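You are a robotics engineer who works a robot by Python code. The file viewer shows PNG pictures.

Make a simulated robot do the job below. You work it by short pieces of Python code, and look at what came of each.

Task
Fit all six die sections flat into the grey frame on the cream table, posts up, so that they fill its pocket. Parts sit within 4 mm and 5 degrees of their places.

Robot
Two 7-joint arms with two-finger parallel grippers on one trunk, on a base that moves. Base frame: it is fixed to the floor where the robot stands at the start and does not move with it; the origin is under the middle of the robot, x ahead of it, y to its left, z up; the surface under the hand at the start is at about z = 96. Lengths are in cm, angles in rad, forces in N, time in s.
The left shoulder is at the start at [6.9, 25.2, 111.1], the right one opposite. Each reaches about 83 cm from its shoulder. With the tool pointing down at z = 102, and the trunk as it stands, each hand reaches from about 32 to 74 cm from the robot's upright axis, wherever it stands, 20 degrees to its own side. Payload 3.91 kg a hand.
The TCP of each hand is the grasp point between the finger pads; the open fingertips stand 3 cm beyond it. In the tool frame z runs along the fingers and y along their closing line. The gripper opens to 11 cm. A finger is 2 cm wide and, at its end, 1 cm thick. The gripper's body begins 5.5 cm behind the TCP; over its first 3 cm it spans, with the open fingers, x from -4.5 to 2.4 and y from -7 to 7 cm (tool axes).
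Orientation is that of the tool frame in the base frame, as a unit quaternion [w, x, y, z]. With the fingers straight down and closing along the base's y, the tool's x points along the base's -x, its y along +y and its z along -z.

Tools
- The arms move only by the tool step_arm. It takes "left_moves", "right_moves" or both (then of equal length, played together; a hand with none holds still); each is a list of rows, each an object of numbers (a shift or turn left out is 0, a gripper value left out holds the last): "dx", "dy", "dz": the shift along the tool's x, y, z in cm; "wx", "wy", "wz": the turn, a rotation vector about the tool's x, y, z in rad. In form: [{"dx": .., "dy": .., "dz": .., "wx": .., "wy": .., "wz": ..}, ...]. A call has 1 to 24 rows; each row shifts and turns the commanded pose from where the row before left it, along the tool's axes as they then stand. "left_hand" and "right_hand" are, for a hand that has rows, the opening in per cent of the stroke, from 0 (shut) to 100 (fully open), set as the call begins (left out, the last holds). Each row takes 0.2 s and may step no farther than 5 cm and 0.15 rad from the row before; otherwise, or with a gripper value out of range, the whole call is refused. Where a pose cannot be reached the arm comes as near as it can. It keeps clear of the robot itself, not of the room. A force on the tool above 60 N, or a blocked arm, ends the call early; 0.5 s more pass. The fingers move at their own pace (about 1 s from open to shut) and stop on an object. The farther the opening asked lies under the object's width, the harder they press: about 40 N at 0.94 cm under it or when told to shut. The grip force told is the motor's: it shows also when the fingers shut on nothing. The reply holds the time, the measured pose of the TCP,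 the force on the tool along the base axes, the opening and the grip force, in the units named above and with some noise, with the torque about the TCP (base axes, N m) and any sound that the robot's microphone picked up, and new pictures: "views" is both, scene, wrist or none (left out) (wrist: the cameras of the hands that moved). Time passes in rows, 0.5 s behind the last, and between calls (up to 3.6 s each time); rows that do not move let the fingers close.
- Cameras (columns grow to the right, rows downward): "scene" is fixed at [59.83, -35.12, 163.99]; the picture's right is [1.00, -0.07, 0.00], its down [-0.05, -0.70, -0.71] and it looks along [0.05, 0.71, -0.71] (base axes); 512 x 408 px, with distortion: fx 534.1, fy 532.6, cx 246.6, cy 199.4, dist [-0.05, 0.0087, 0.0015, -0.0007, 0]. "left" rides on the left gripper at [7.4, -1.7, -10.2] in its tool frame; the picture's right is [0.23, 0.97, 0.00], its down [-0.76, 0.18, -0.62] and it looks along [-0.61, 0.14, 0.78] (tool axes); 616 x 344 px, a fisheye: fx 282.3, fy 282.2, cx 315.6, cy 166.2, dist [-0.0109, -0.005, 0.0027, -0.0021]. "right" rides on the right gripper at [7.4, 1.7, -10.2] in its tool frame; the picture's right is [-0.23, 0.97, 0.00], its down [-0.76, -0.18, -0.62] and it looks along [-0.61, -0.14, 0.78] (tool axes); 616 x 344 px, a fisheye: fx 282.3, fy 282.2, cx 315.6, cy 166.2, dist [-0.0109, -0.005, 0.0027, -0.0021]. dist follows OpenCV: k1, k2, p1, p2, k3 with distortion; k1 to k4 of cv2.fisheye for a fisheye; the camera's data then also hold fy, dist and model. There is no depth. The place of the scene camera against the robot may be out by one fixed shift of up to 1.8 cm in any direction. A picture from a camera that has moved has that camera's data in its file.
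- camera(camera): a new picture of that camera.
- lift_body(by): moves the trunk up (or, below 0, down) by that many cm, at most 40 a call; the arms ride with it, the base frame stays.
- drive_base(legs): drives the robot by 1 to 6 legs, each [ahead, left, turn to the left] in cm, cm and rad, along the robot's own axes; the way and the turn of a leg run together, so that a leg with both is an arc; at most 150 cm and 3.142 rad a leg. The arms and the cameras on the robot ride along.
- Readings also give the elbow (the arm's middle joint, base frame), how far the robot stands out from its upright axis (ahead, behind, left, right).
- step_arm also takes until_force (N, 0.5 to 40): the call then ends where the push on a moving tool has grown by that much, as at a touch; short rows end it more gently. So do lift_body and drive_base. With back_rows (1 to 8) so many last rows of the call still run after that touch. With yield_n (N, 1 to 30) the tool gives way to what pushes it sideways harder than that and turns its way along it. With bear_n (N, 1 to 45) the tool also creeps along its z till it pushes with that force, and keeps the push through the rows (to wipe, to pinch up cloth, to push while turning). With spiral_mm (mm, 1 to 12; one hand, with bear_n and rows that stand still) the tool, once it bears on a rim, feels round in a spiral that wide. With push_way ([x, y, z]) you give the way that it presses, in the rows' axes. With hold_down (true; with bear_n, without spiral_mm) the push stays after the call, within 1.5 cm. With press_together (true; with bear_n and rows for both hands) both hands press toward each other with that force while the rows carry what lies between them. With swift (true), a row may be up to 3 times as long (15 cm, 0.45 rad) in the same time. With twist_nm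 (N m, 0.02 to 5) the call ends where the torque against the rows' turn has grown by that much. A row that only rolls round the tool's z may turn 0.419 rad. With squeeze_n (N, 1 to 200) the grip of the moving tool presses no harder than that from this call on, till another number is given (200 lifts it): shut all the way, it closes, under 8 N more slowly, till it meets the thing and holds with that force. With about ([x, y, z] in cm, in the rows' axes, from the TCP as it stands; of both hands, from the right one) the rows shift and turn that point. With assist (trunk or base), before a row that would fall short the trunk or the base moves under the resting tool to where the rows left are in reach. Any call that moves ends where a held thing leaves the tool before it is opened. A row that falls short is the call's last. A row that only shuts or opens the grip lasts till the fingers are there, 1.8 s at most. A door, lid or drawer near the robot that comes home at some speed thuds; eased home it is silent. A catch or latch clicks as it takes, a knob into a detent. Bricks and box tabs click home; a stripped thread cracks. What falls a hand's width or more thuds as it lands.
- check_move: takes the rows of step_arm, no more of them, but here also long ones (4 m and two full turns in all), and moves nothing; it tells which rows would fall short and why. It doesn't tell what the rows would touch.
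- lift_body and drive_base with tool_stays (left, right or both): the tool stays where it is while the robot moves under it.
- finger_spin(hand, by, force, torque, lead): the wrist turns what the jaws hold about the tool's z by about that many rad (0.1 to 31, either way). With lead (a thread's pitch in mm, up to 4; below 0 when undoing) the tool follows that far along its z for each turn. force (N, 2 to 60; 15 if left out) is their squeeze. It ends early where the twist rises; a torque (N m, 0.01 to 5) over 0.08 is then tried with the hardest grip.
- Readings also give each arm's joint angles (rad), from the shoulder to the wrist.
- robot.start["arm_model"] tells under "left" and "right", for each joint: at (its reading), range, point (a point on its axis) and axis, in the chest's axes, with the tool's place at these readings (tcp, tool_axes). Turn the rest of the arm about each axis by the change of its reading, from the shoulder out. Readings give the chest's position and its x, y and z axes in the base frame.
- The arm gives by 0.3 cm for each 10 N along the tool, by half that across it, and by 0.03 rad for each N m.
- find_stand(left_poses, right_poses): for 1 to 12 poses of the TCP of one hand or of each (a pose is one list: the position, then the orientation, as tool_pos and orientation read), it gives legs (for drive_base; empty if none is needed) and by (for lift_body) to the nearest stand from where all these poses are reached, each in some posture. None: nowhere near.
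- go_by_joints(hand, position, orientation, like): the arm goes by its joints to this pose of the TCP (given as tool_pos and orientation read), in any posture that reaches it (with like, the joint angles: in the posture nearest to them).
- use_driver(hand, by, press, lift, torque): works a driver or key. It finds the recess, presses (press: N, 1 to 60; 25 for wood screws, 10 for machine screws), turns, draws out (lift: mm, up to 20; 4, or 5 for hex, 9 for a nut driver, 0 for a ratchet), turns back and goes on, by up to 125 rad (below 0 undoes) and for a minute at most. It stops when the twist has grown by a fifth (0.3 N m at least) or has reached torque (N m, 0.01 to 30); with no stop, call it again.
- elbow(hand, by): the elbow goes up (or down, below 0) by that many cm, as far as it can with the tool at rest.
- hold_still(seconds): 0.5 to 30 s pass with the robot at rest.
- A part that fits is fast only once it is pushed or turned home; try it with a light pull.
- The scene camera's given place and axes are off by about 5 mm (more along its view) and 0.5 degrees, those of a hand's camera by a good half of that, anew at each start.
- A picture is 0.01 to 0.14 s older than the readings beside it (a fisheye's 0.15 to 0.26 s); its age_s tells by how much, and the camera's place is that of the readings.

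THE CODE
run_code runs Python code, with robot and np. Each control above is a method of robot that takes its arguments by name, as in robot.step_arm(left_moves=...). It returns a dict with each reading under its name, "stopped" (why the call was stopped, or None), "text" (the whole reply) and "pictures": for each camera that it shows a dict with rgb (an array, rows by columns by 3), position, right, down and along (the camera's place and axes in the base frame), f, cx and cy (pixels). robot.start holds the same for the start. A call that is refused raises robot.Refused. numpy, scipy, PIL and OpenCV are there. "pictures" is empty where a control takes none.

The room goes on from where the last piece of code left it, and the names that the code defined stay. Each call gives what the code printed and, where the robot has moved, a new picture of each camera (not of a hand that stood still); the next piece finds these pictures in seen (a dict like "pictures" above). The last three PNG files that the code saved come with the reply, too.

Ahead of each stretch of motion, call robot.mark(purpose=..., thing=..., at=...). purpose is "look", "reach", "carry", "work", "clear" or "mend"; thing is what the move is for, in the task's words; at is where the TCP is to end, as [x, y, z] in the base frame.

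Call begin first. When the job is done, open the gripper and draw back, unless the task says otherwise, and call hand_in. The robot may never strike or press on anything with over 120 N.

Request:
begin()

```text
The code runs in /workdir/runs/start0.
time_s: 0.0
left_tool_pos: [41.31, 40.76, 119.54]
left_orientation: [0.0, 0.0, 1.0, 0.001]
left_ft_force: [0.2, 0.8, 0.0]
left_wrist_torque: [-0.02, 0.01, 0.01]
left_opening: 10.99
left_grasp_force: 0.0
left_joint angles: [0.36, 2.238, 0.485, 1.709, 2.271, -1.717, 0.41]
left_elbow: [12.74, 50.53, 131.92]
right_tool_pos: [42.43, -8.38, 110.87]
right_orientation: [0.0, 0.001, 1.0, 0.0]
right_ft_force: [-0.5, -1.3, 1.1]
right_wrist_torque: [0.0, -0.01, -0.01]
right_opening: 10.96
right_grasp_force: 0.1
right_joint angles: [2.196, 0.4, -1.122, 1.84, -1.312, 2.011, -1.616]
right_elbow: [38.36, -35.98, 116.13]
trunk travel left (down, up): [-37.5, 13.9]
robot x, y, heading: [0.09, -0.24, 0.002]
stands out: [47.6, 30.0, 58.4, 42.6]
chest position: [5.23, -0.09, 112.1]
chest axes: [[0.8749, 0.0, -0.4843], [0.0, 1.0, 0.0], [0.4843, 0.0, 0.8749]]
at 0 s; pictures: scene, right, left
```

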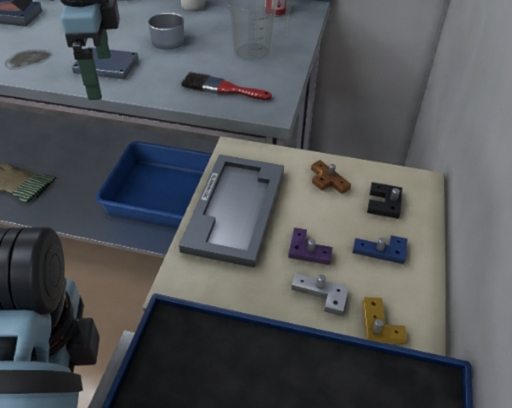

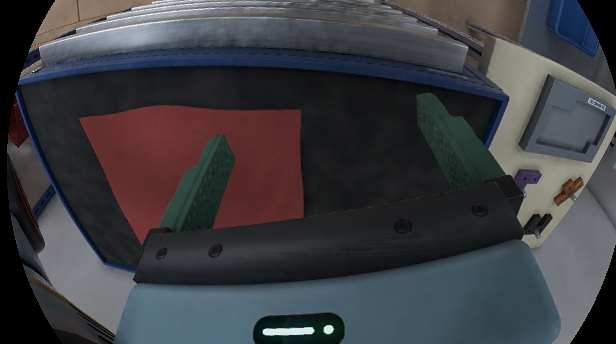

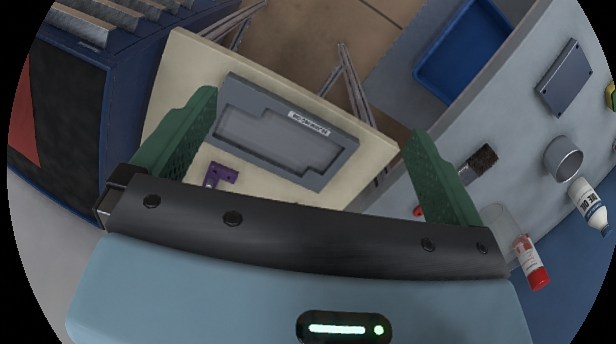

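```python
import numpy as np, cv2, json
from PIL import Image
S=robot.start
print([k for k in S.keys()])
for k,p in S['pictures'].items():
    print(k,{a:(b if a!='rgb' else b.shape) for a,b in p.items()})
print(S['arm_model'])
print(S['text'])
im=S['pictures']['scene']['rgb']
Image.fromarray(im[130:370,160:470]).resize((1240,960),Image.BICUBIC).save('a.png')
im=S['pictures']['left']['rgb']
Image.fromarray(im[20:230,130:430]).resize((1200,840),Image.BICUBIC).save('b.png')
im=S['pictures']['right']['rgb']
Image.fromarray(im[20:260,460:616]).resize((780,1200),Image.BICUBIC).save('c.png')
```

```text
['stopped', 'text', 'time_s', 'left_tool_pos', 'left_orientation', 'left_ft_force', 'left_wrist_torque', 'left_opening', 'left_grasp_force', 'left_joint angles', 'left_elbow', 'right_tool_pos', 'right_orientation', 'right_ft_force', 'right_wrist_torque', 'right_opening', 'right_grasp_force', 'right_joint angles', 'right_elbow', 'trunk travel left (down, up)', 'robot x, y, heading', 'stands out', 'chest position', 'chest axes', 'pictures', 'arm_model']
scene {'position': array([ 59.83, -35.12, 163.99]), 'right': array([ 0.9972, -0.0748,  0.    ]), 'down': array([-0.0528, -0.7039, -0.7083]), 'along': array([ 0.053 ,  0.7063, -0.7059]), 'f': 534.1, 'cx': 246.6, 'cy': 199.4, 'fy': 532.6, 'dist': array([-0.05  ,  0.0087,  0.0015, -0.0007,  0.    ]), 'model': 'radial', 'age_s': 0.043, 'rgb': (408, 512, 3)}
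right {'position': array([ 34.98,  -6.49, 121.13]), 'right': array([2.288e-01, 9.735e-01, 1.000e-04]), 'down': array([ 0.7615, -0.179 ,  0.623 ]), 'along': array([ 0.6064, -0.1425, -0.7823]), 'f': 282.3, 'cx': 315.6, 'cy': 166.2, 'fy': 282.2, 'dist': array([-0.0109, -0.005 ,  0.0027, -0.0021]), 'model': 'fisheye', 'age_s': 0.245, 'rgb': (344, 616, 3)}
left {'position': array([ 33.83,  38.95, 129.72]), 'right': array([-2.263e-01,  9.741e-01,  2.000e-04]), 'down': array([0.761 , 0.1767, 0.6243]), 'along': array([ 0.608 ,  0.1415, -0.7812]), 'f': 282.3, 'cx': 315.6, 'cy': 166.2, 'fy': 282.2, 'dist': array([-0.0109, -0.005 ,  0.0027, -0.0021]), 'model': 'fisheye', 'age_s': 0.203, 'rgb': (344, 616, 3)}
{'left': {'at': [0.35884, 2.23734, 0.48468, 1.7092, 2.27137, -1.7174, 0.40963], 'range': [[-1.15192, 2.96706], [-0.40143, 2.56563], [-2.56563, 2.56563], [0.03491, 2.51327], [-2.86234, 2.86234], [-2.00713, 2.00713], [-3.00197, 3.00197]], 'point': [[2.0, 18.2, 0.0], [2.0, 25.2, 0.0], [-0.17, 33.05, 5.78], [-3.13, 50.49, 21.23], [3.63, 48.84, 28.8], [18.73, 40.61, 40.65], [21.4, 40.61, 35.84]], 'axis': [[0.0, -1.0, 0.0], [0.9363, 0.0, 0.3512], [0.2171, -0.786, -0.5789], [0.6805, 0.5471, -0.4875], [-0.7231, 0.3938, -0.5675], [-0.3481, -0.9174, -0.193], [-0.4846, -0.0002, 0.8748]], 'slides': [False, False, False, False, False, False, False], 'tcp': [27.94, 40.62, 24.03], 'tool_axes': [[-0.8748, -0.0002, -0.4846], [-0.0003, 1.0, 0.0001], [0.4846, 0.0002, -0.8748]]}, 'right': {'at': [2.19632, 0.39881, -1.12242, 1.8401, -1.31179, 2.00992, -1.6153], 'range': [[-1.15192, 2.96706], [-0.40143, 2.56563], [-2.56563, 2.56563], [0.03491, 2.51327], [-2.86234, 2.86234], [-2.00713, 2.00713], [-3.00197, 3.00197]], 'point': [[2.0, -18.2, 0.0], [2.0, -25.2, 0.0], [9.46, -29.08, 5.39], [26.95, -35.63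, 19.62], [27.47, -27.21, 25.49], [23.92, -8.33, 33.69], [26.58, -8.33, 28.88]], 'axis': [[0.0, -1.0, 0.0], [0.5855, 0.0, -0.8107], [0.747, -0.3884, 0.5395], [-0.6641, -0.3994, 0.632], [-0.1699, 0.9038, 0.3927], [-0.8739, 0.0461, -0.484], [0.4845, 0.0008, -0.8748]], 'slides': [False, False, False, False, False, False, False], 'tcp': [33.12, -8.31, 17.07], 'tool_axes': [[-0.8748, 0.0015, -0.4845], [0.0009, 1.0, 0.0014], [0.4845, 0.0008, -0.8748]]}}
time_s: 0.0
left_tool_pos: [41.31, 40.76, 119.54]
left_orientation: [0.0, 0.0, 1.0, 0.001]
left_ft_force: [0.2, 0.8, 0.0]
left_wrist_torque: [-0.02, 0.01, 0.01]
left_opening: 10.99
left_grasp_force: 0.0
left_joint angles: [0.36, 2.238, 0.485, 1.709, 2.271, -1.717, 0.41]
left_elbow: [12.74, 50.53, 131.92]
right_tool_pos: [42.43, -8.38, 110.87]
right_orientation: [0.0, 0.001, 1.0, 0.0]
right_ft_force: [-0.5, -1.3, 1.1]
right_wrist_torque: [0.0, -0.01, -0.01]
right_opening: 10.96
right_grasp_force: 0.1
right_joint angles: [2.196, 0.4, -1.122, 1.84, -1.312, 2.011, -1.616]
right_elbow: [38.36, -35.98, 116.13]
trunk travel left (down, up): [-37.5, 13.9]
robot x, y, heading: [0.09, -0.24, 0.002]
stands out: [47.6, 30.0, 58.4, 42.6]
chest position: [5.23, -0.09, 112.1]
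chest axes: [[0.8749, 0.0, -0.4843], [0.0, 1.0, 0.0], [0.4843, 0.0, 0.8749]]
at 0 s; pictures: a.png, b.png, c.png
```

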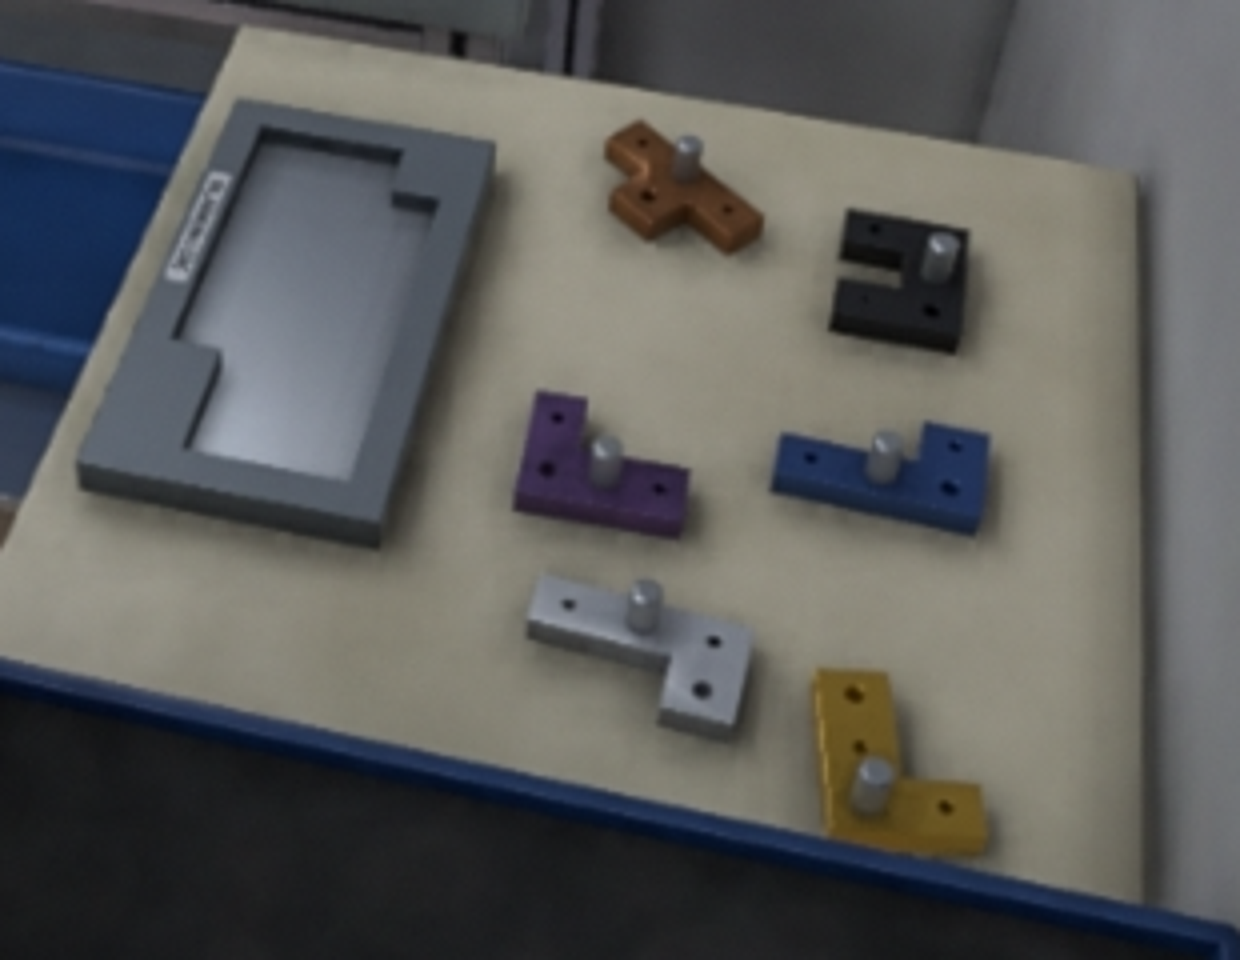

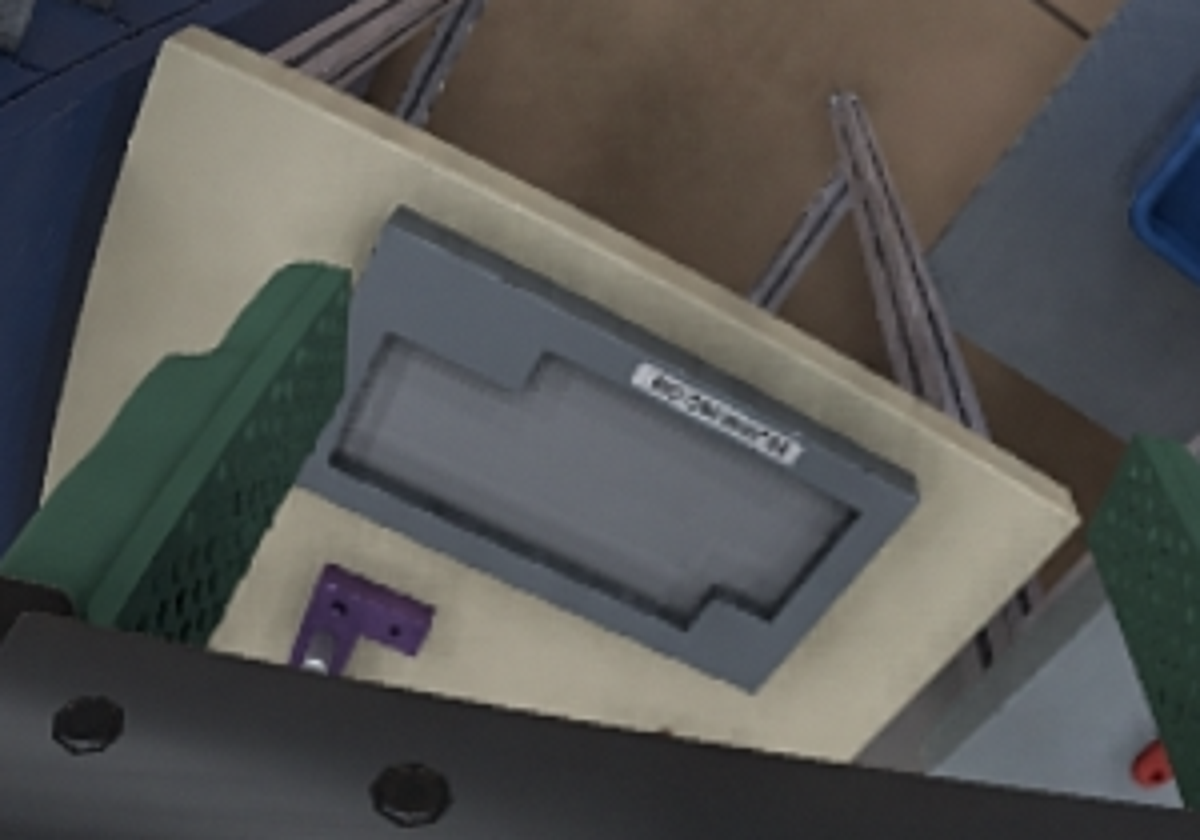

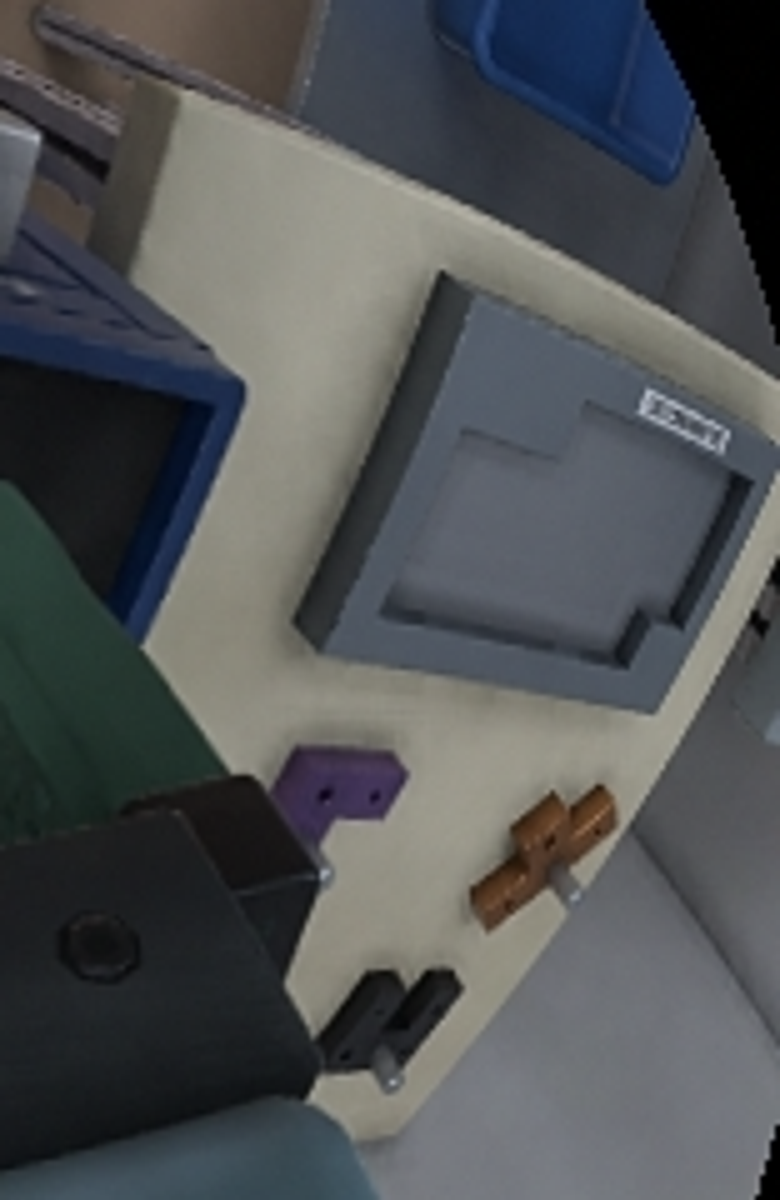

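```python
def avg(cam,n=8):
    ps=[robot.camera(camera=cam)['pictures'][cam] for i in range(n)]
    p=dict(ps[-1]); p['rgb']=np.mean([q['rgb'].astype(float) for q in ps],0)
    for k in ['position','right','down','along']:
        p[k]=np.mean([q[k] for q in ps],0)
    return p
def ray(p,uv):
    uv=np.array(uv,float).reshape(-1,1,2)
    K=np.array([[p['f'],0,p['cx']],[0,p['fy'],p['cy']],[0,0,1]])
    if p['model']=='fisheye':
        xd=(uv[:,0,0]-p['cx'])/p['f']; yd=(uv[:,0,1]-p['cy'])/p['fy']
        td=np.hypot(xd,yd); t=td.copy(); k=p['dist']
        for i in range(20):
            t=td/(1+k[0]*t**2+k[1]*t**4+k[2]*t**6+k[3]*t**8)
        s=np.sin(t)/np.maximum(td,1e-9)
        d=np.stack([xd*s,yd*s,np.cos(t)],1)
    else:
        n=cv2.undistortPoints(uv,K,np.array(p['dist'],float))[:,0]
        d=np.c_[n,np.ones(len(n))]; d/=np.linalg.norm(d,axis=1)[:,None]
    R=np.array([p['right'],p['down'],p['along']])
    return d@R
def proj(p,X):
    X=np.array(X,float).reshape(-1,3)
    R=np.array([p['right'],p['down'],p['along']])
    c=(X-p['position'])@R.T
    k=p['dist']
    if p['model']=='fisheye':
        r=np.hypot(c[:,0],c[:,1]); t=np.arctan2(r,c[:,2])
        td=t*(1+k[0]*t**2+k[1]*t**4+k[2]*t**6+k[3]*t**8)
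        s=td/np.maximum(r,1e-9)
        return np.stack([p['cx']+p['f']*c[:,0]*s,p['cy']+p['fy']*c[:,1]*s],1)
    x=c[:,0]/c[:,2]; y=c[:,1]/c[:,2]; r2=x*x+y*y
    g=1+k[0]*r2+k[1]*r2**2+k[4]*r2**3
    xd=x*g+2*k[2]*x*y+k[3]*(r2+2*x*x); yd=y*g+k[2]*(r2+2*y*y)+2*k[3]*x*y
    return np.stack([p['cx']+p['f']*xd,p['cy']+p['fy']*yd],1)
def onz(p,uv,z):
    d=ray(p,uv); t=(z-p['position'][2])/d[:,2]
    return p['position']+d*t[:,None]
def tri(obs):
    A=np.zeros((3,3));b=np.zeros(3)
    for p,uv in obs:
        d=ray(p,uv)[0]; M=np.eye(3)-np.outer(d,d); A+=M; b+=M@p['position']
    X=np.linalg.solve(A,b)
    return X,[np.round(proj(p,X)[0]-uv,1) for p,uv in obs]
def crop(p,x0,y0,x1,y1,s,name,gain=1.0,gamma=1.0):
    im=np.clip(255*(np.asarray(p['rgb'],float)[y0:y1,x0:x1]*gain/255)**gamma,0,255).astype(np.uint8)
    Image.fromarray(im).resize(((x1-x0)*s,(y1-y0)*s),Image.BICUBIC).save(name)
P0={c:avg(c,10) for c in ['scene','left','right']}
sc=lambda u,v:((u+.5)/4-.5+160,(v+.5)/4-.5+130)
lc=lambda u,v:((u+.5)/4-.5+130,(v+.5)/4-.5+20)
rc=lambda u,v:((u+.5)/5-.5+460,(v+.5)/5-.5+20)
pts={'fA':((79,463),(392,222),(474,293)),'fB':((238,100),(918,497),None),'fC':((495,143),(755,692),(655,713)),'fD':((381,524),None,(322,652)),
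'p1':((184,447),(388,335),(461,431)),'p2':((221,350),(525,390),(564,457)),'p3':((172,338),(545,352),(586,402)),'p4':((261,127),(862,513),(755,481)),'p7':((439,200),(690,632),(628,668)),'p8':((350,480),(328,463),(380,619))}
for k,(a,b,c) in pts.items():
    o=[(P0['scene'],sc(*a))]
    if b:o.append((P0['left'],lc(*b)))
    if c:o.append((P0['right'],rc(*c)))
    X,r=tri(o); print(k,X.round(2),r, tri(o[1:])[0].round(2) if len(o)==3 else '')
crop(P0['scene'],280,145,420,260,9,'a.png',1.2,0.8)
crop(P0['scene'],280,250,420,360,9,'b.png',1.2,0.8)
crop(P0['scene'],170,145,300,275,9,'c.png',1.2,0.8)
```

```text
fA [51.88 28.84 88.12] [array([-1.8,  3.5]), array([0.7, 3.3]), array([ 2. , -0.2])] [51.75 28.55 87.81]
fB [59.93 53.27 88.86] [array([-2.7,  3.2]), array([1.6, 4.8])] 
fC [73.62 49.06 88.35] [array([-1.7,  4. ]), array([1.3, 3.8]), array([ 0.7, -0.1])] [73.18 48.58 88.24]
fD [65.89 24.89 87.78] [array([0.3, 1.8]), array([1.6, 0.3])] 
p1 [56.83 29.12 88.43] [array([-1.3,  3.7]), array([0.6, 3. ]), array([ 2.2, -0.4])] [56.78 28.84 88.05]
p2 [58.56 35.34 88.36] [array([-2.1,  3.2]), array([0.9, 4. ]), array([ 1. , -0.4])] [58.28 35.03 88.23]
p3 [56.31 35.94 88.59] [array([-1.7,  3.7]), array([1. , 3.3]), array([1.7, 0.1])] [56.16 35.65 88.29]
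p4 [61.3  51.05 88.58] [array([-1.5,  3.9]), array([1.4, 3.7]), array([1.1, 0.1])] [61.05 50.66 88.35]
p7 [70.2  44.94 88.37] [array([-1.7,  3.7]), array([1.2, 3.5]), array([0.8, 0. ])] [69.84 44.54 88.26]
p8 [64.12 26.68 88.43] [array([-2.4,  3.4]), array([0.8, 4. ]), array([ 0.9, -0.6])] [63.78 26.37 88.35]
at 0 s; pictures: a.png, b.png, c.png
```

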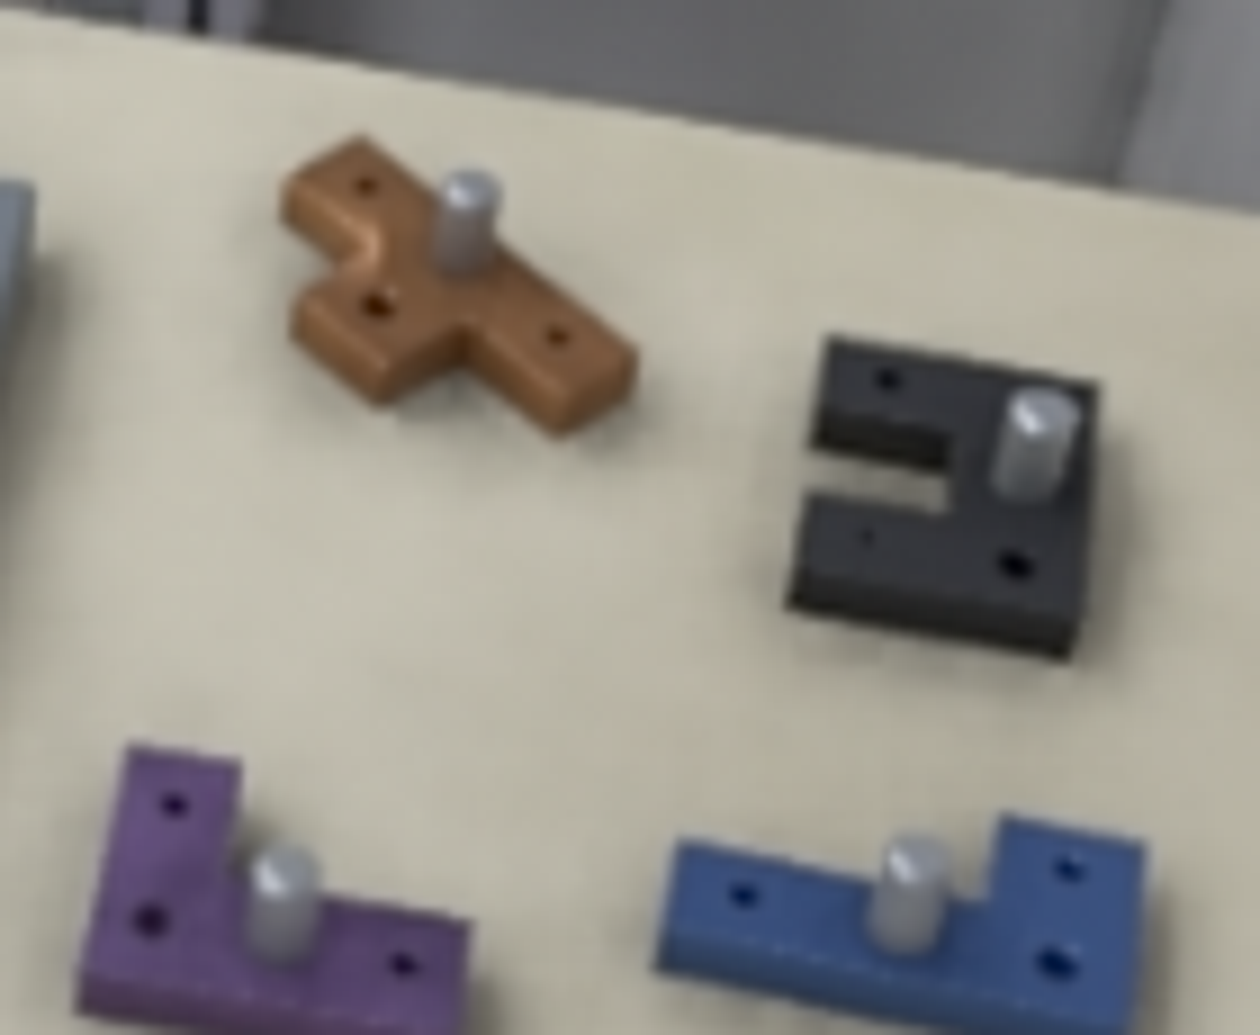

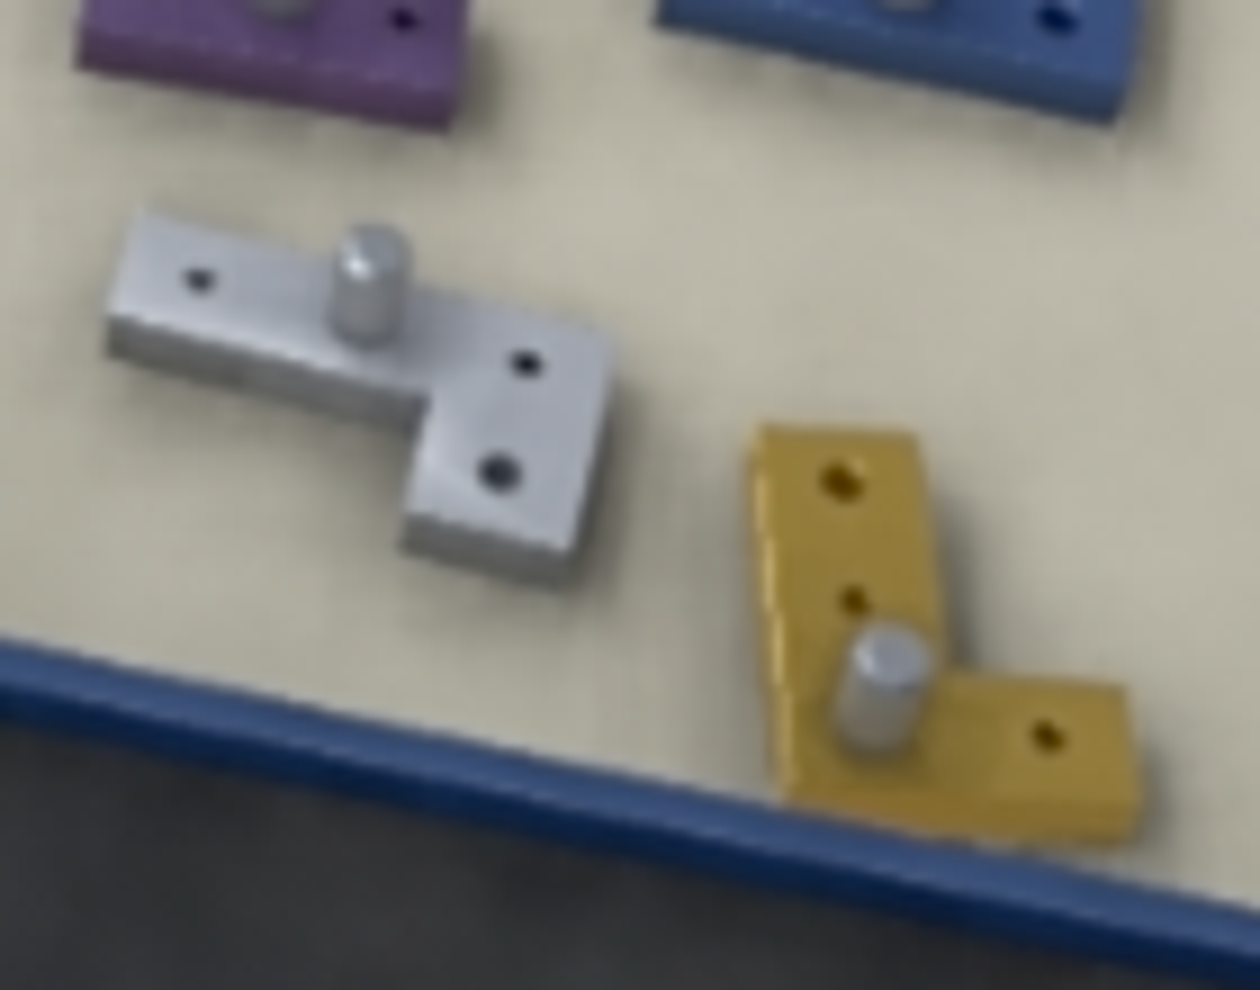

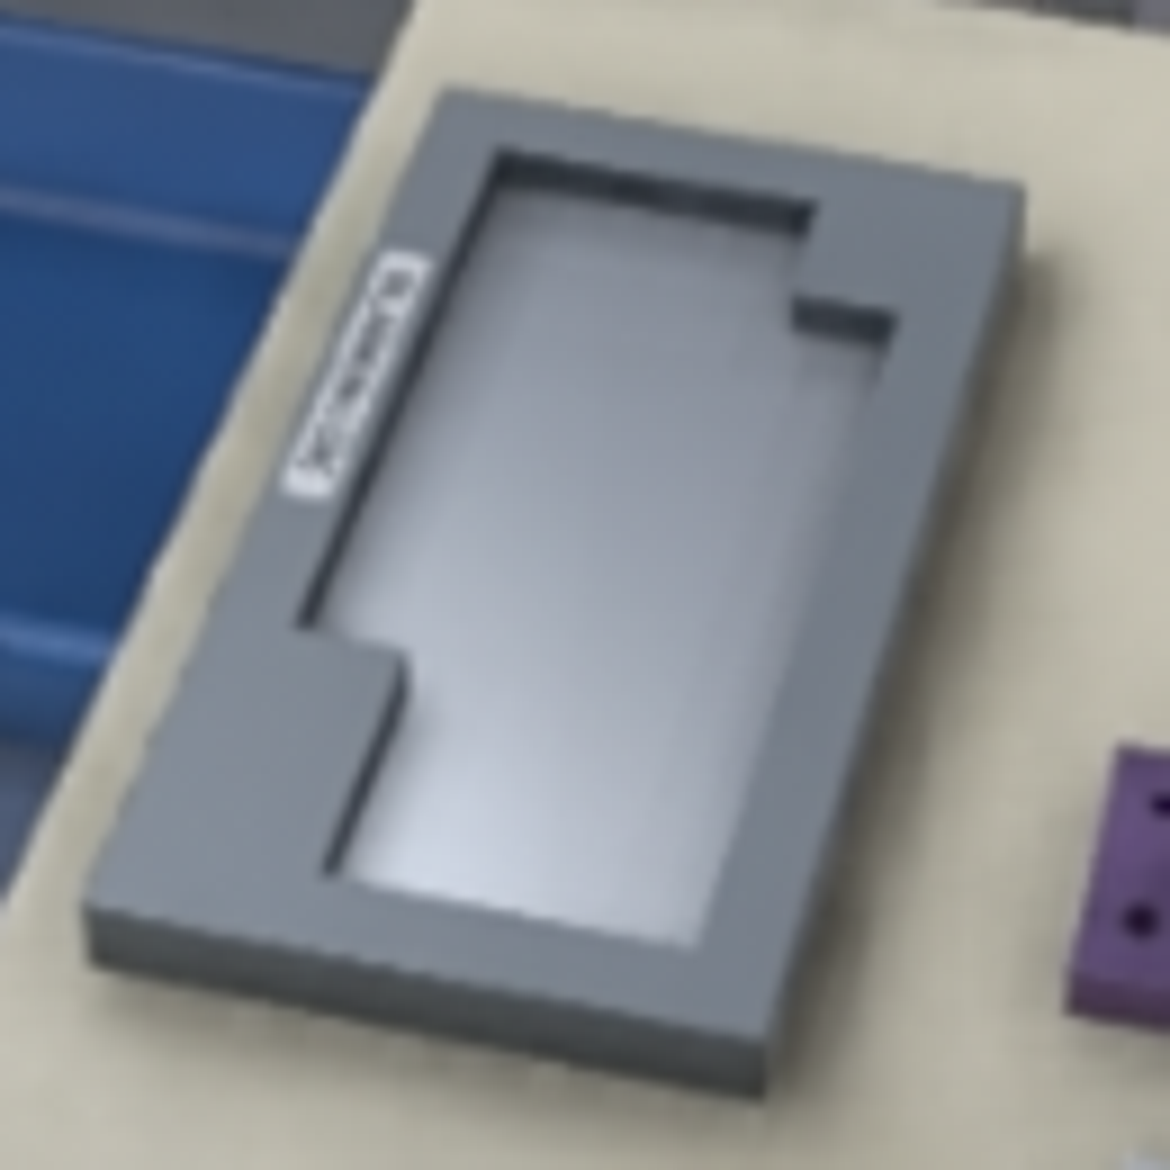

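```python
from scipy.optimize import least_squares
keys=[k for k,v in pts.items() if v[1] and v[2]]
Xs=np.array([tri([(P0['left'],lc(*pts[k][1])),(P0['right'],rc(*pts[k][2]))])[0] for k in keys])
U=np.array([sc(*pts[k][0]) for k in keys])
def f(d):
    p=dict(P0['scene']);p['position']=p['position']+d
    return np.r_[(proj(p,Xs)-U).ravel(),d*0.7]
r=least_squares(f,np.zeros(3));print(r.x,r.fun.round(1))
SC=dict(P0['scene']);SC['position']=SC['position']+r.x
def rect(p,z,x0,x1,y0,y1,s,th=0,org=(0,0),gain=1.2,gamma=0.8,grid=True):
    # picture: right = +u , up = +v ; (u,v) axes rotated by th about z at org
    us=np.arange(x0,x1,1/s); vs=np.arange(y1,y0,-1/s)
    Uu,Vv=np.meshgrid(us,vs); c,sn=np.cos(th),np.sin(th)
    X=np.stack([org[0]+c*Uu-sn*Vv,org[1]+sn*Uu+c*Vv,np.full_like(Uu,z)],-1).reshape(-1,3)
    uv=proj(p,X).reshape(len(vs),len(us),2).astype(np.float32)
    im=cv2.remap(np.asarray(p['rgb'],np.float32),uv[...,0],uv[...,1],cv2.INTER_CUBIC)
    im=np.clip(255*(np.clip(im,0,None)*gain/255)**gamma,0,255).astype(np.uint8).copy()
    if grid:
        ov=im.copy()
        for u in range(int(np.ceil(x0)),int(x1)+1):
            cv2.line(ov,(int(round((u-x0)*s)),0),(int(round((u-x0)*s)),im.shape[0]),(255,0,0) if u%5==0 else (0,255,255),1)
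        for v in range(int(np.ceil(y0)),int(y1)+1):
            cv2.line(ov,(0,int(round((y1-v)*s))),(im.shape[1],int(round((y1-v)*s))),(255,0,0) if v%5==0 else (0,255,255),1)
        im=cv2.addWeighted(im,0.8,ov,0.2,0)
        for u in range(int(np.ceil(x0)),int(x1)+1):
            if u%5==0: cv2.putText(im,str(u),(int((u-x0)*s)+2,14),0,0.5,(255,0,0),1)
        for v in range(int(np.ceil(y0)),int(y1)+1):
            if v%5==0: cv2.putText(im,str(v),(2,int((y1-v)*s)-2),0,0.5,(255,0,0),1)
    return im
def save(im,n): Image.fromarray(im).save(n)
# heights
c9=lambda u,v,x0,y0:((u+.5)/9-.5+x0,(v+.5)/9-.5+y0)
def height(top,bot,ztop):
    X=onz(SC,top,ztop)[0]
    rr=least_squares(lambda h:proj(SC,X-[0,0,h[0]])[0]-bot,[1.]);return X.round(2),rr.x,rr.fun
print(height(c9(772,1040,170,145),c9(766,1100,170,145),88.2))
print(height(c9(83,905,170,145),c9(90,966,170,145),88.2))
print(height(c9(497,148,170,145),c9(501,190,170,145),88.2))
print(height(c9(793,295,170,145),c9(793,328,170,145),88.2))
print(height(c9(572,548,280,250),c9(566,590,280,250),87.5))
print(height(c9(106,315,280,250),c9(106,357,280,250),87.5))
save(rect(SC,87.5,48,104,8,60,22),'a.png')
save(rect(SC,88.2,48,76,22,56,35),'b.png')
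```

```text
[-0.60363884  0.1513462  -1.71146549] [ 0.1  0.3 -0.3  0.3  1.4  0.7 -0.7 -0.8  0.3  0.2  0.   0.2 -0.1 -0.2
 -0.8 -0.5 -0.4  0.1 -1.2]
(array([65.19, 23.87, 88.2 ]), array([1.90571126]), array([0.55250151, 0.01040089]))
(array([51.67, 28.35, 88.2 ]), array([1.91624177]), array([ 0.16977842, -0.0236739 ]))
(array([61.04, 51.03, 88.2 ]), array([1.31684674]), array([-0.25814927,  0.00976608]))
(array([67.53, 45.39, 88.2 ]), array([1.02513334]), array([-0.06069836, -0.00119798]))
(array([78.74, 12.8 , 87.5 ]), array([1.36170404]), array([-0.3803723 , -0.08838024]))
(array([70.93, 18.64, 87.5 ]), array([1.34427636]), array([-0.45398338, -0.04595577]))
at 0 s; pictures: a.png, b.png
```

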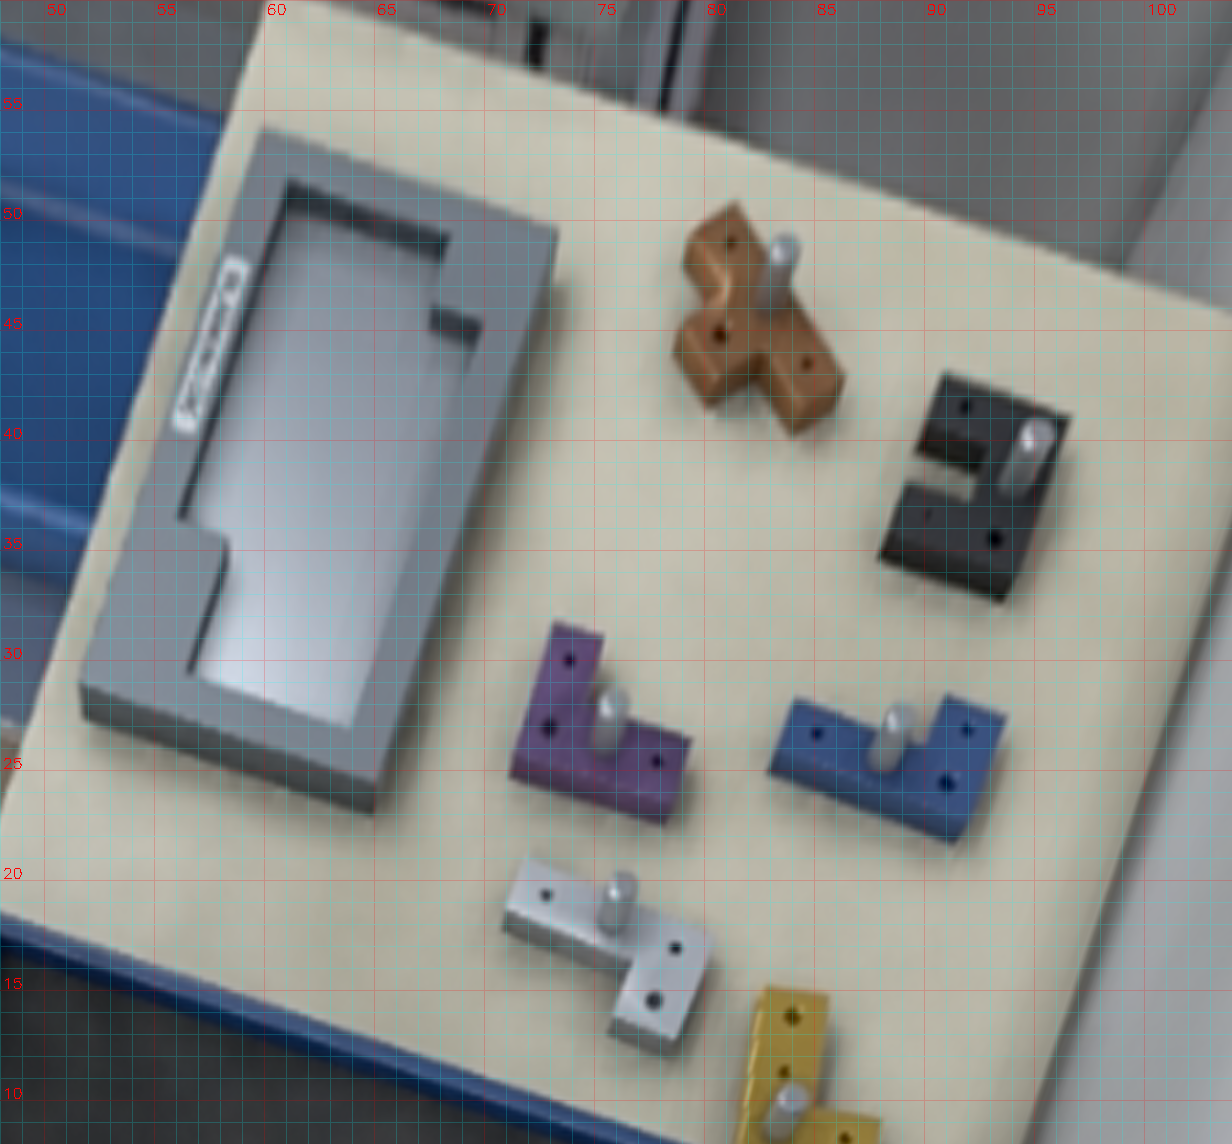

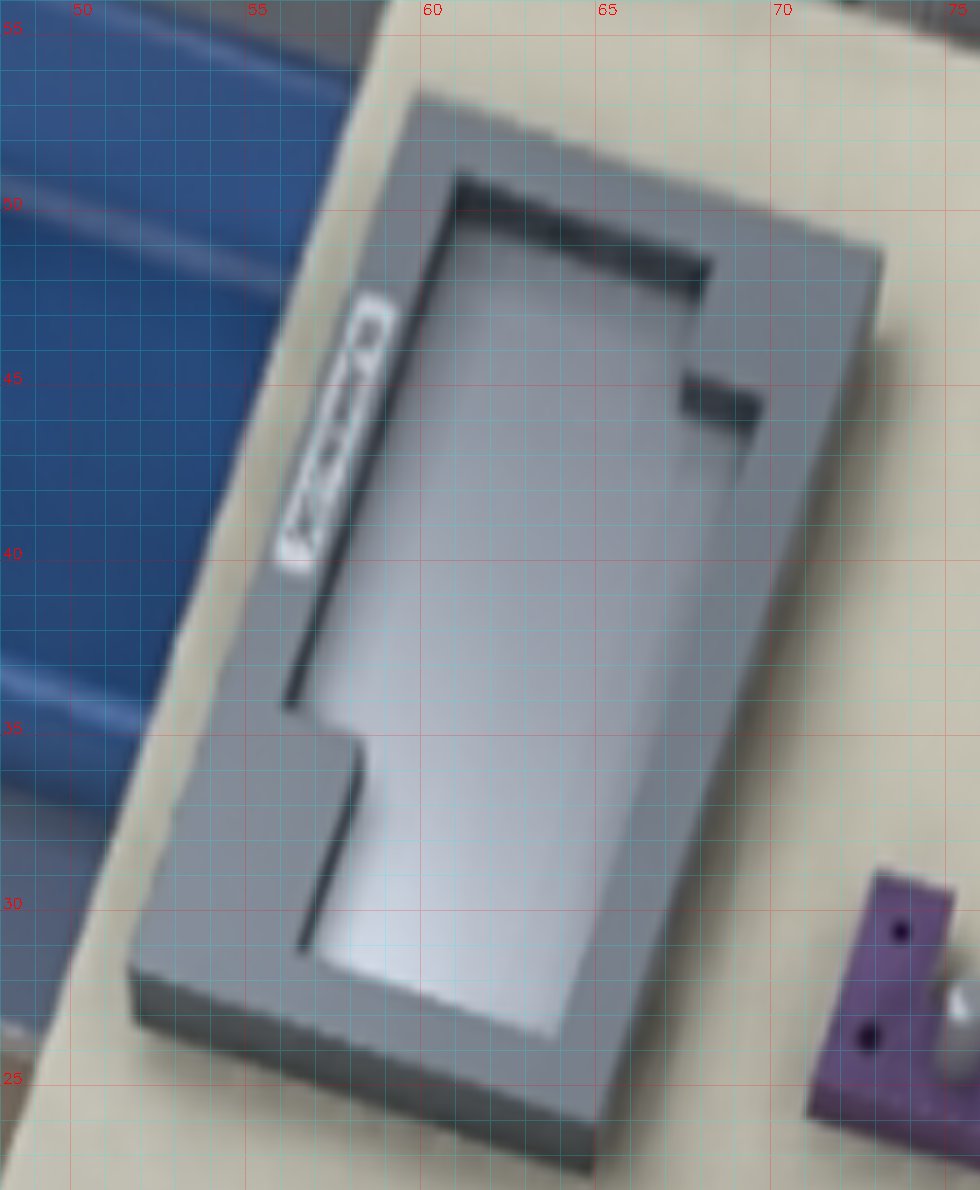

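```python
TH=np.radians(-18.2);ORG=(51.67,28.35)
save(rect(SC,88.2,-2,17,-2,28,40,TH,ORG),'a.png')
save(rect(SC,87.6,16,45,-10,14,42,TH,ORG),'b.png')
save(rect(SC,87.6,16,45,10,33,42,TH,ORG),'c.png')
```

```text
at 0 s; pictures: a.png, b.png, c.png
```

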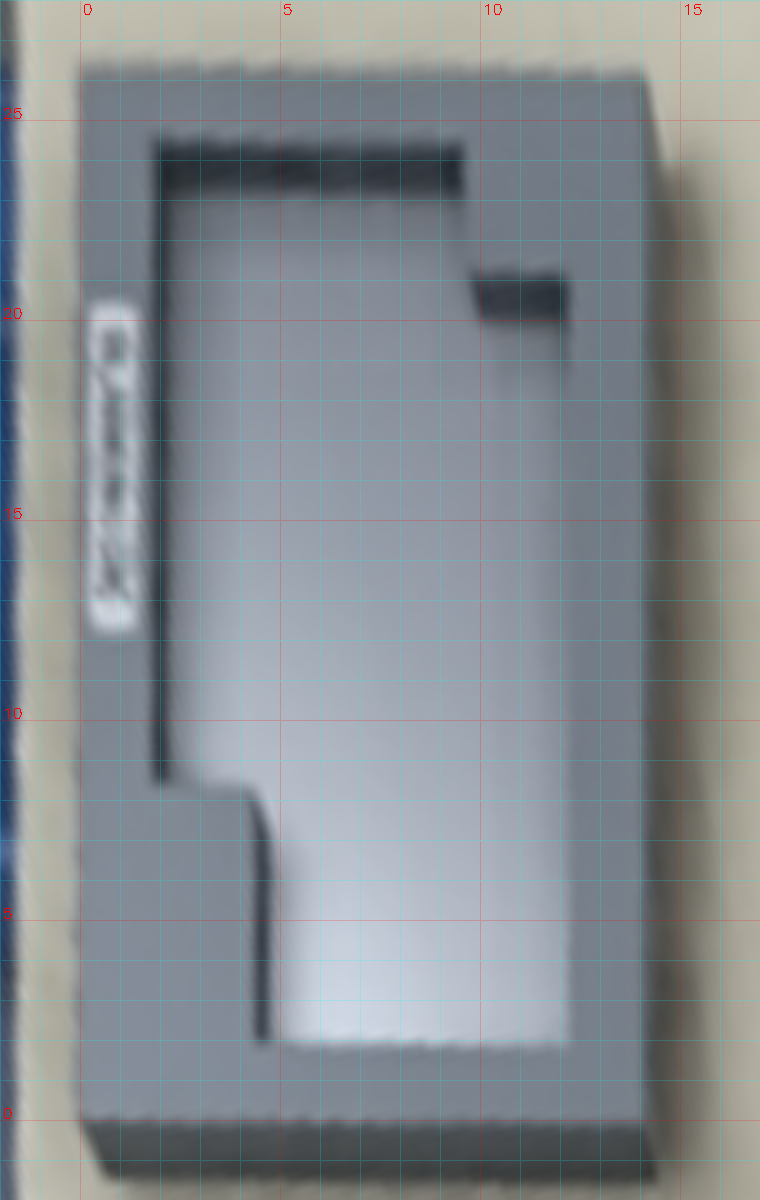

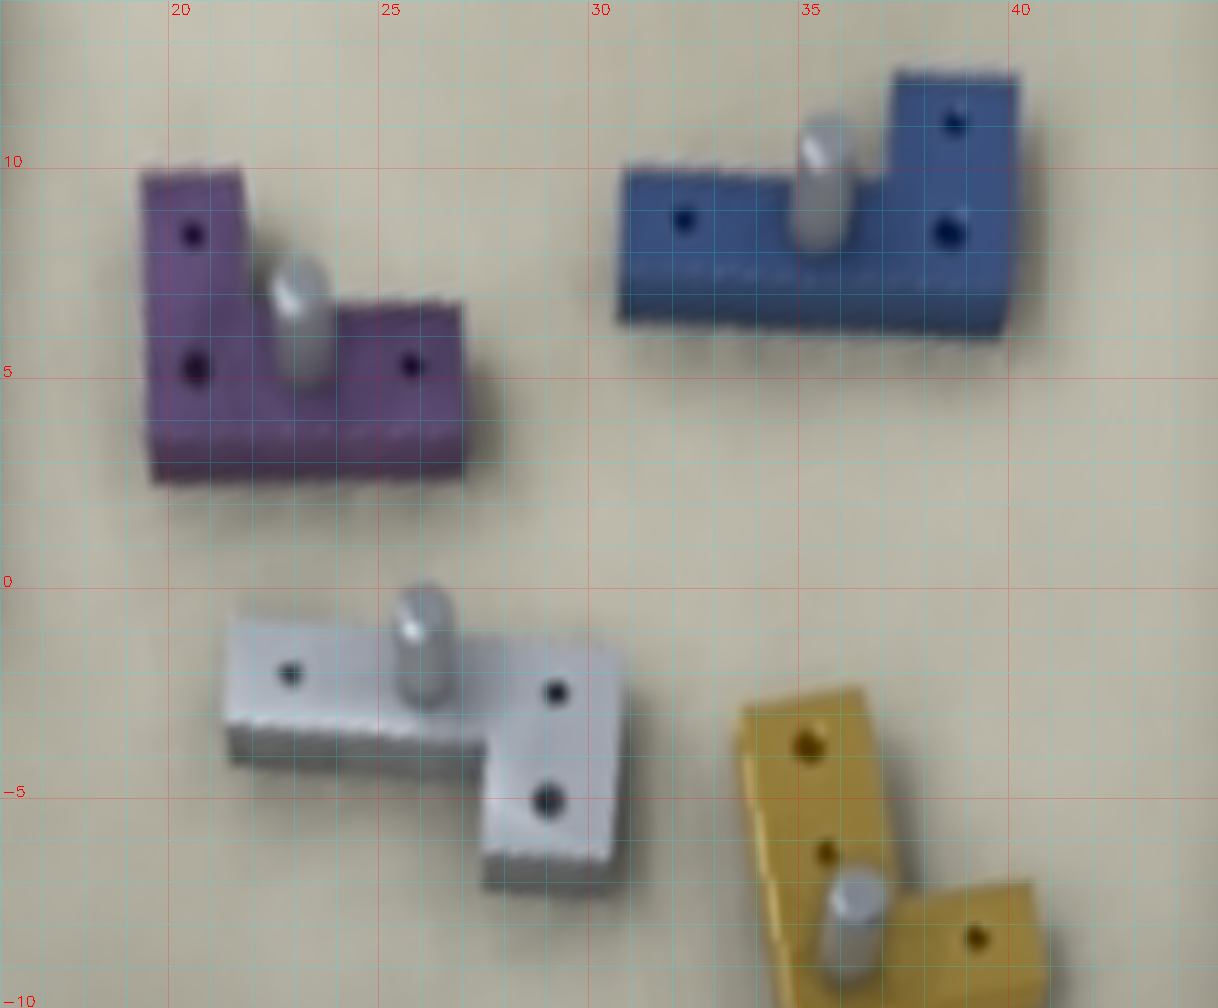

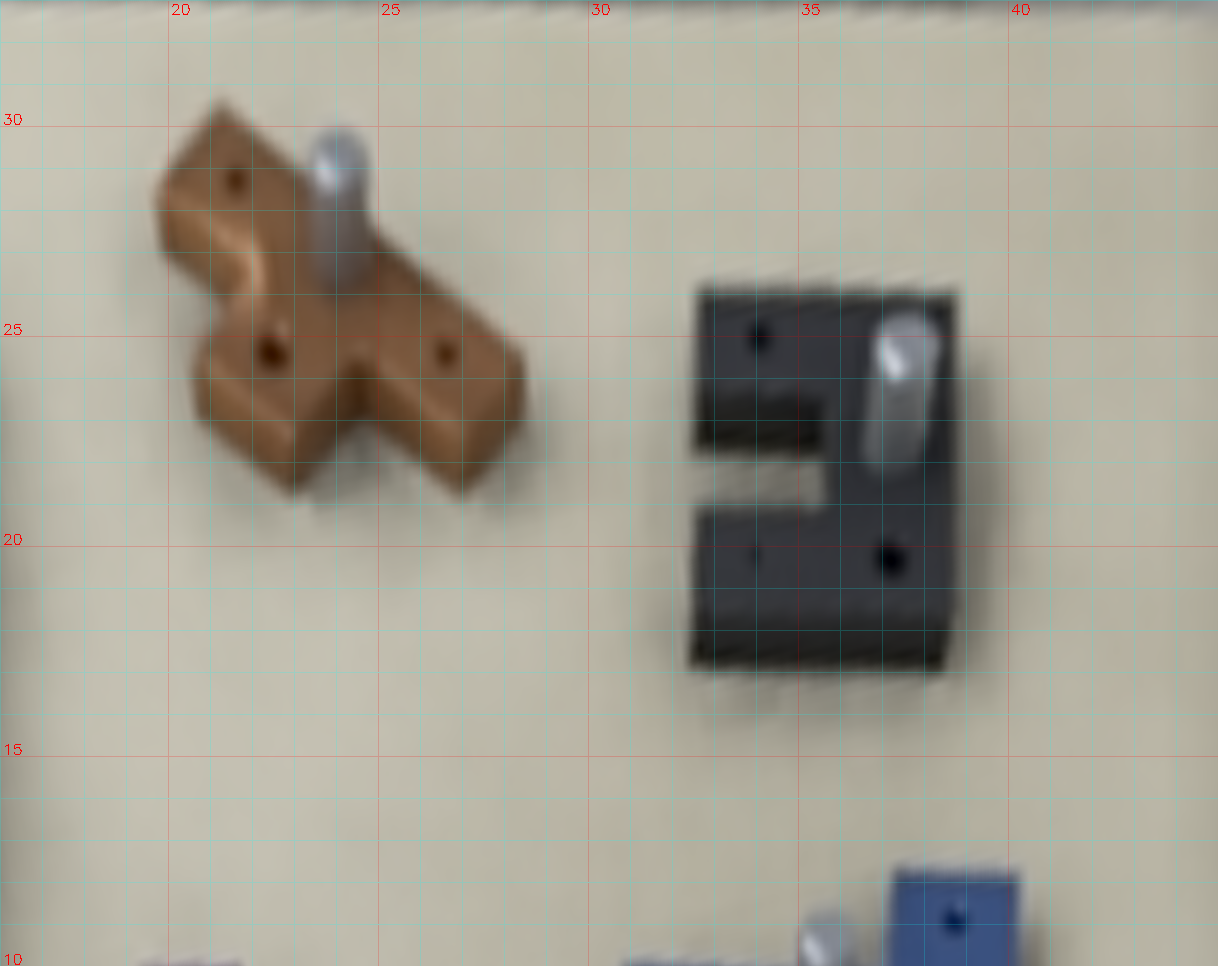

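```python
cells={(c,r) for c in range(4) for r in range(7)}-{(0,0),(0,1),(3,6)}
# cells relative to post, in (col,row) at nominal orientation 0
shp={'purple':[(0,0),(-1,0),(1,0),(-1,1)],
'blue':[(0,0),(0,-1),(0,1),(-1,1)],
'silver':[(0,0),(0,-1),(0,1),(1,1)],
'yellow':[(0,0),(-1,0),(-2,0),(0,1)],
'brown':[(0,0),(0,1),(0,-1),(1,0)],
'black':[(0,0),(-1,0),(1,0),(-1,-1),(1,-1)]}
sols=[]
def solve(free,left,cur):
    if not left: sols.append(dict(cur));return
    t=min(free,key=lambda c:(c[1],c[0]))
    for n in left:
        for s in (1,-1):
            cs=[(s*a,s*b) for a,b in shp[n]]
            for a,b in cs:
                o=(t[0]-a,t[1]-b); pl={(o[0]+x,o[1]+y) for x,y in cs}
                if pl<=free: solve(free-pl,[m for m in left if m!=n],cur+[(n,(o,s))])
solve(cells,list(shp),[])
for so in sols:
    g=[['.']*4 for _ in range(7)]
    for n,(o,s) in so.items():
        ch={'purple':'p','blue':'b','silver':'s','yellow':'y','brown':'t','black':'u'}[n]
        for a,b in shp[n]: g[o[1]+s*b][o[0]+s*a]=ch.upper() if (a,b)==(0,0) else ch
    print(so);print('\n'.join(' '.join(r) for r in g[::-1]))
print('cart',onz(SC,[(154,294),(470,363),(104,407),(470,407)],97).round(1))
print('table',onz(SC,[(220,137),(444,174),(446,355),(144,306)],86.3).round(1))
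print('cart R',onz(P0['right'],[(509,95),(18,80),(105,266)],97).round(1))
print('table L',onz(P0['left'],[(171,30),(399,149)],86.3).round(1))
print('bench',tri([(SC,(293,131)),(P0['left'],(400,200))]))
save(rect(P0['left'],0,-40,120,-20,160,6,grid=False),'a.png')
crop(P0['left'],0,0,616,344,2,'b.png',1.2,0.8)
crop(P0['right'],0,0,616,344,2,'c.png',1.2,0.8)
```

```text
{'purple': ((2, 0), 1), 'silver': ((3, 2), -1), 'blue': ((0, 3), -1), 'brown': ((2, 3), -1), 'black': ((2, 5), 1), 'yellow': ((0, 6), -1)}
Y y y .
y u U u
b u t u
B t T s
b b t S
. p s s
. p P p
cart [[49.1 11.6 97. ]
 [91.6 -2.8 97. ]
 [43.6 -5.1 97. ]
 [89.4 -8.7 97. ]]
table [[ 60.4  61.7  86.3]
 [107.5  45.6  86.3]
 [ 93.6   4.1  86.3]
 [ 45.8  17.   86.3]]
cart R [[ 48.9  11.8  97. ]
 [ 28.9 -48.3  97. ]
 [ 71.4 -65.6  97. ]]
table L [[45.3 17.4 86.3]
 [59.8 61.6 86.3]]
bench (array([79.18385941, 72.30561367, 79.0425215 ]), [array([ 0.3, -0.6]), array([-0.3, -0.6])])
at 0 s; pictures: a.png, b.png, c.png
```

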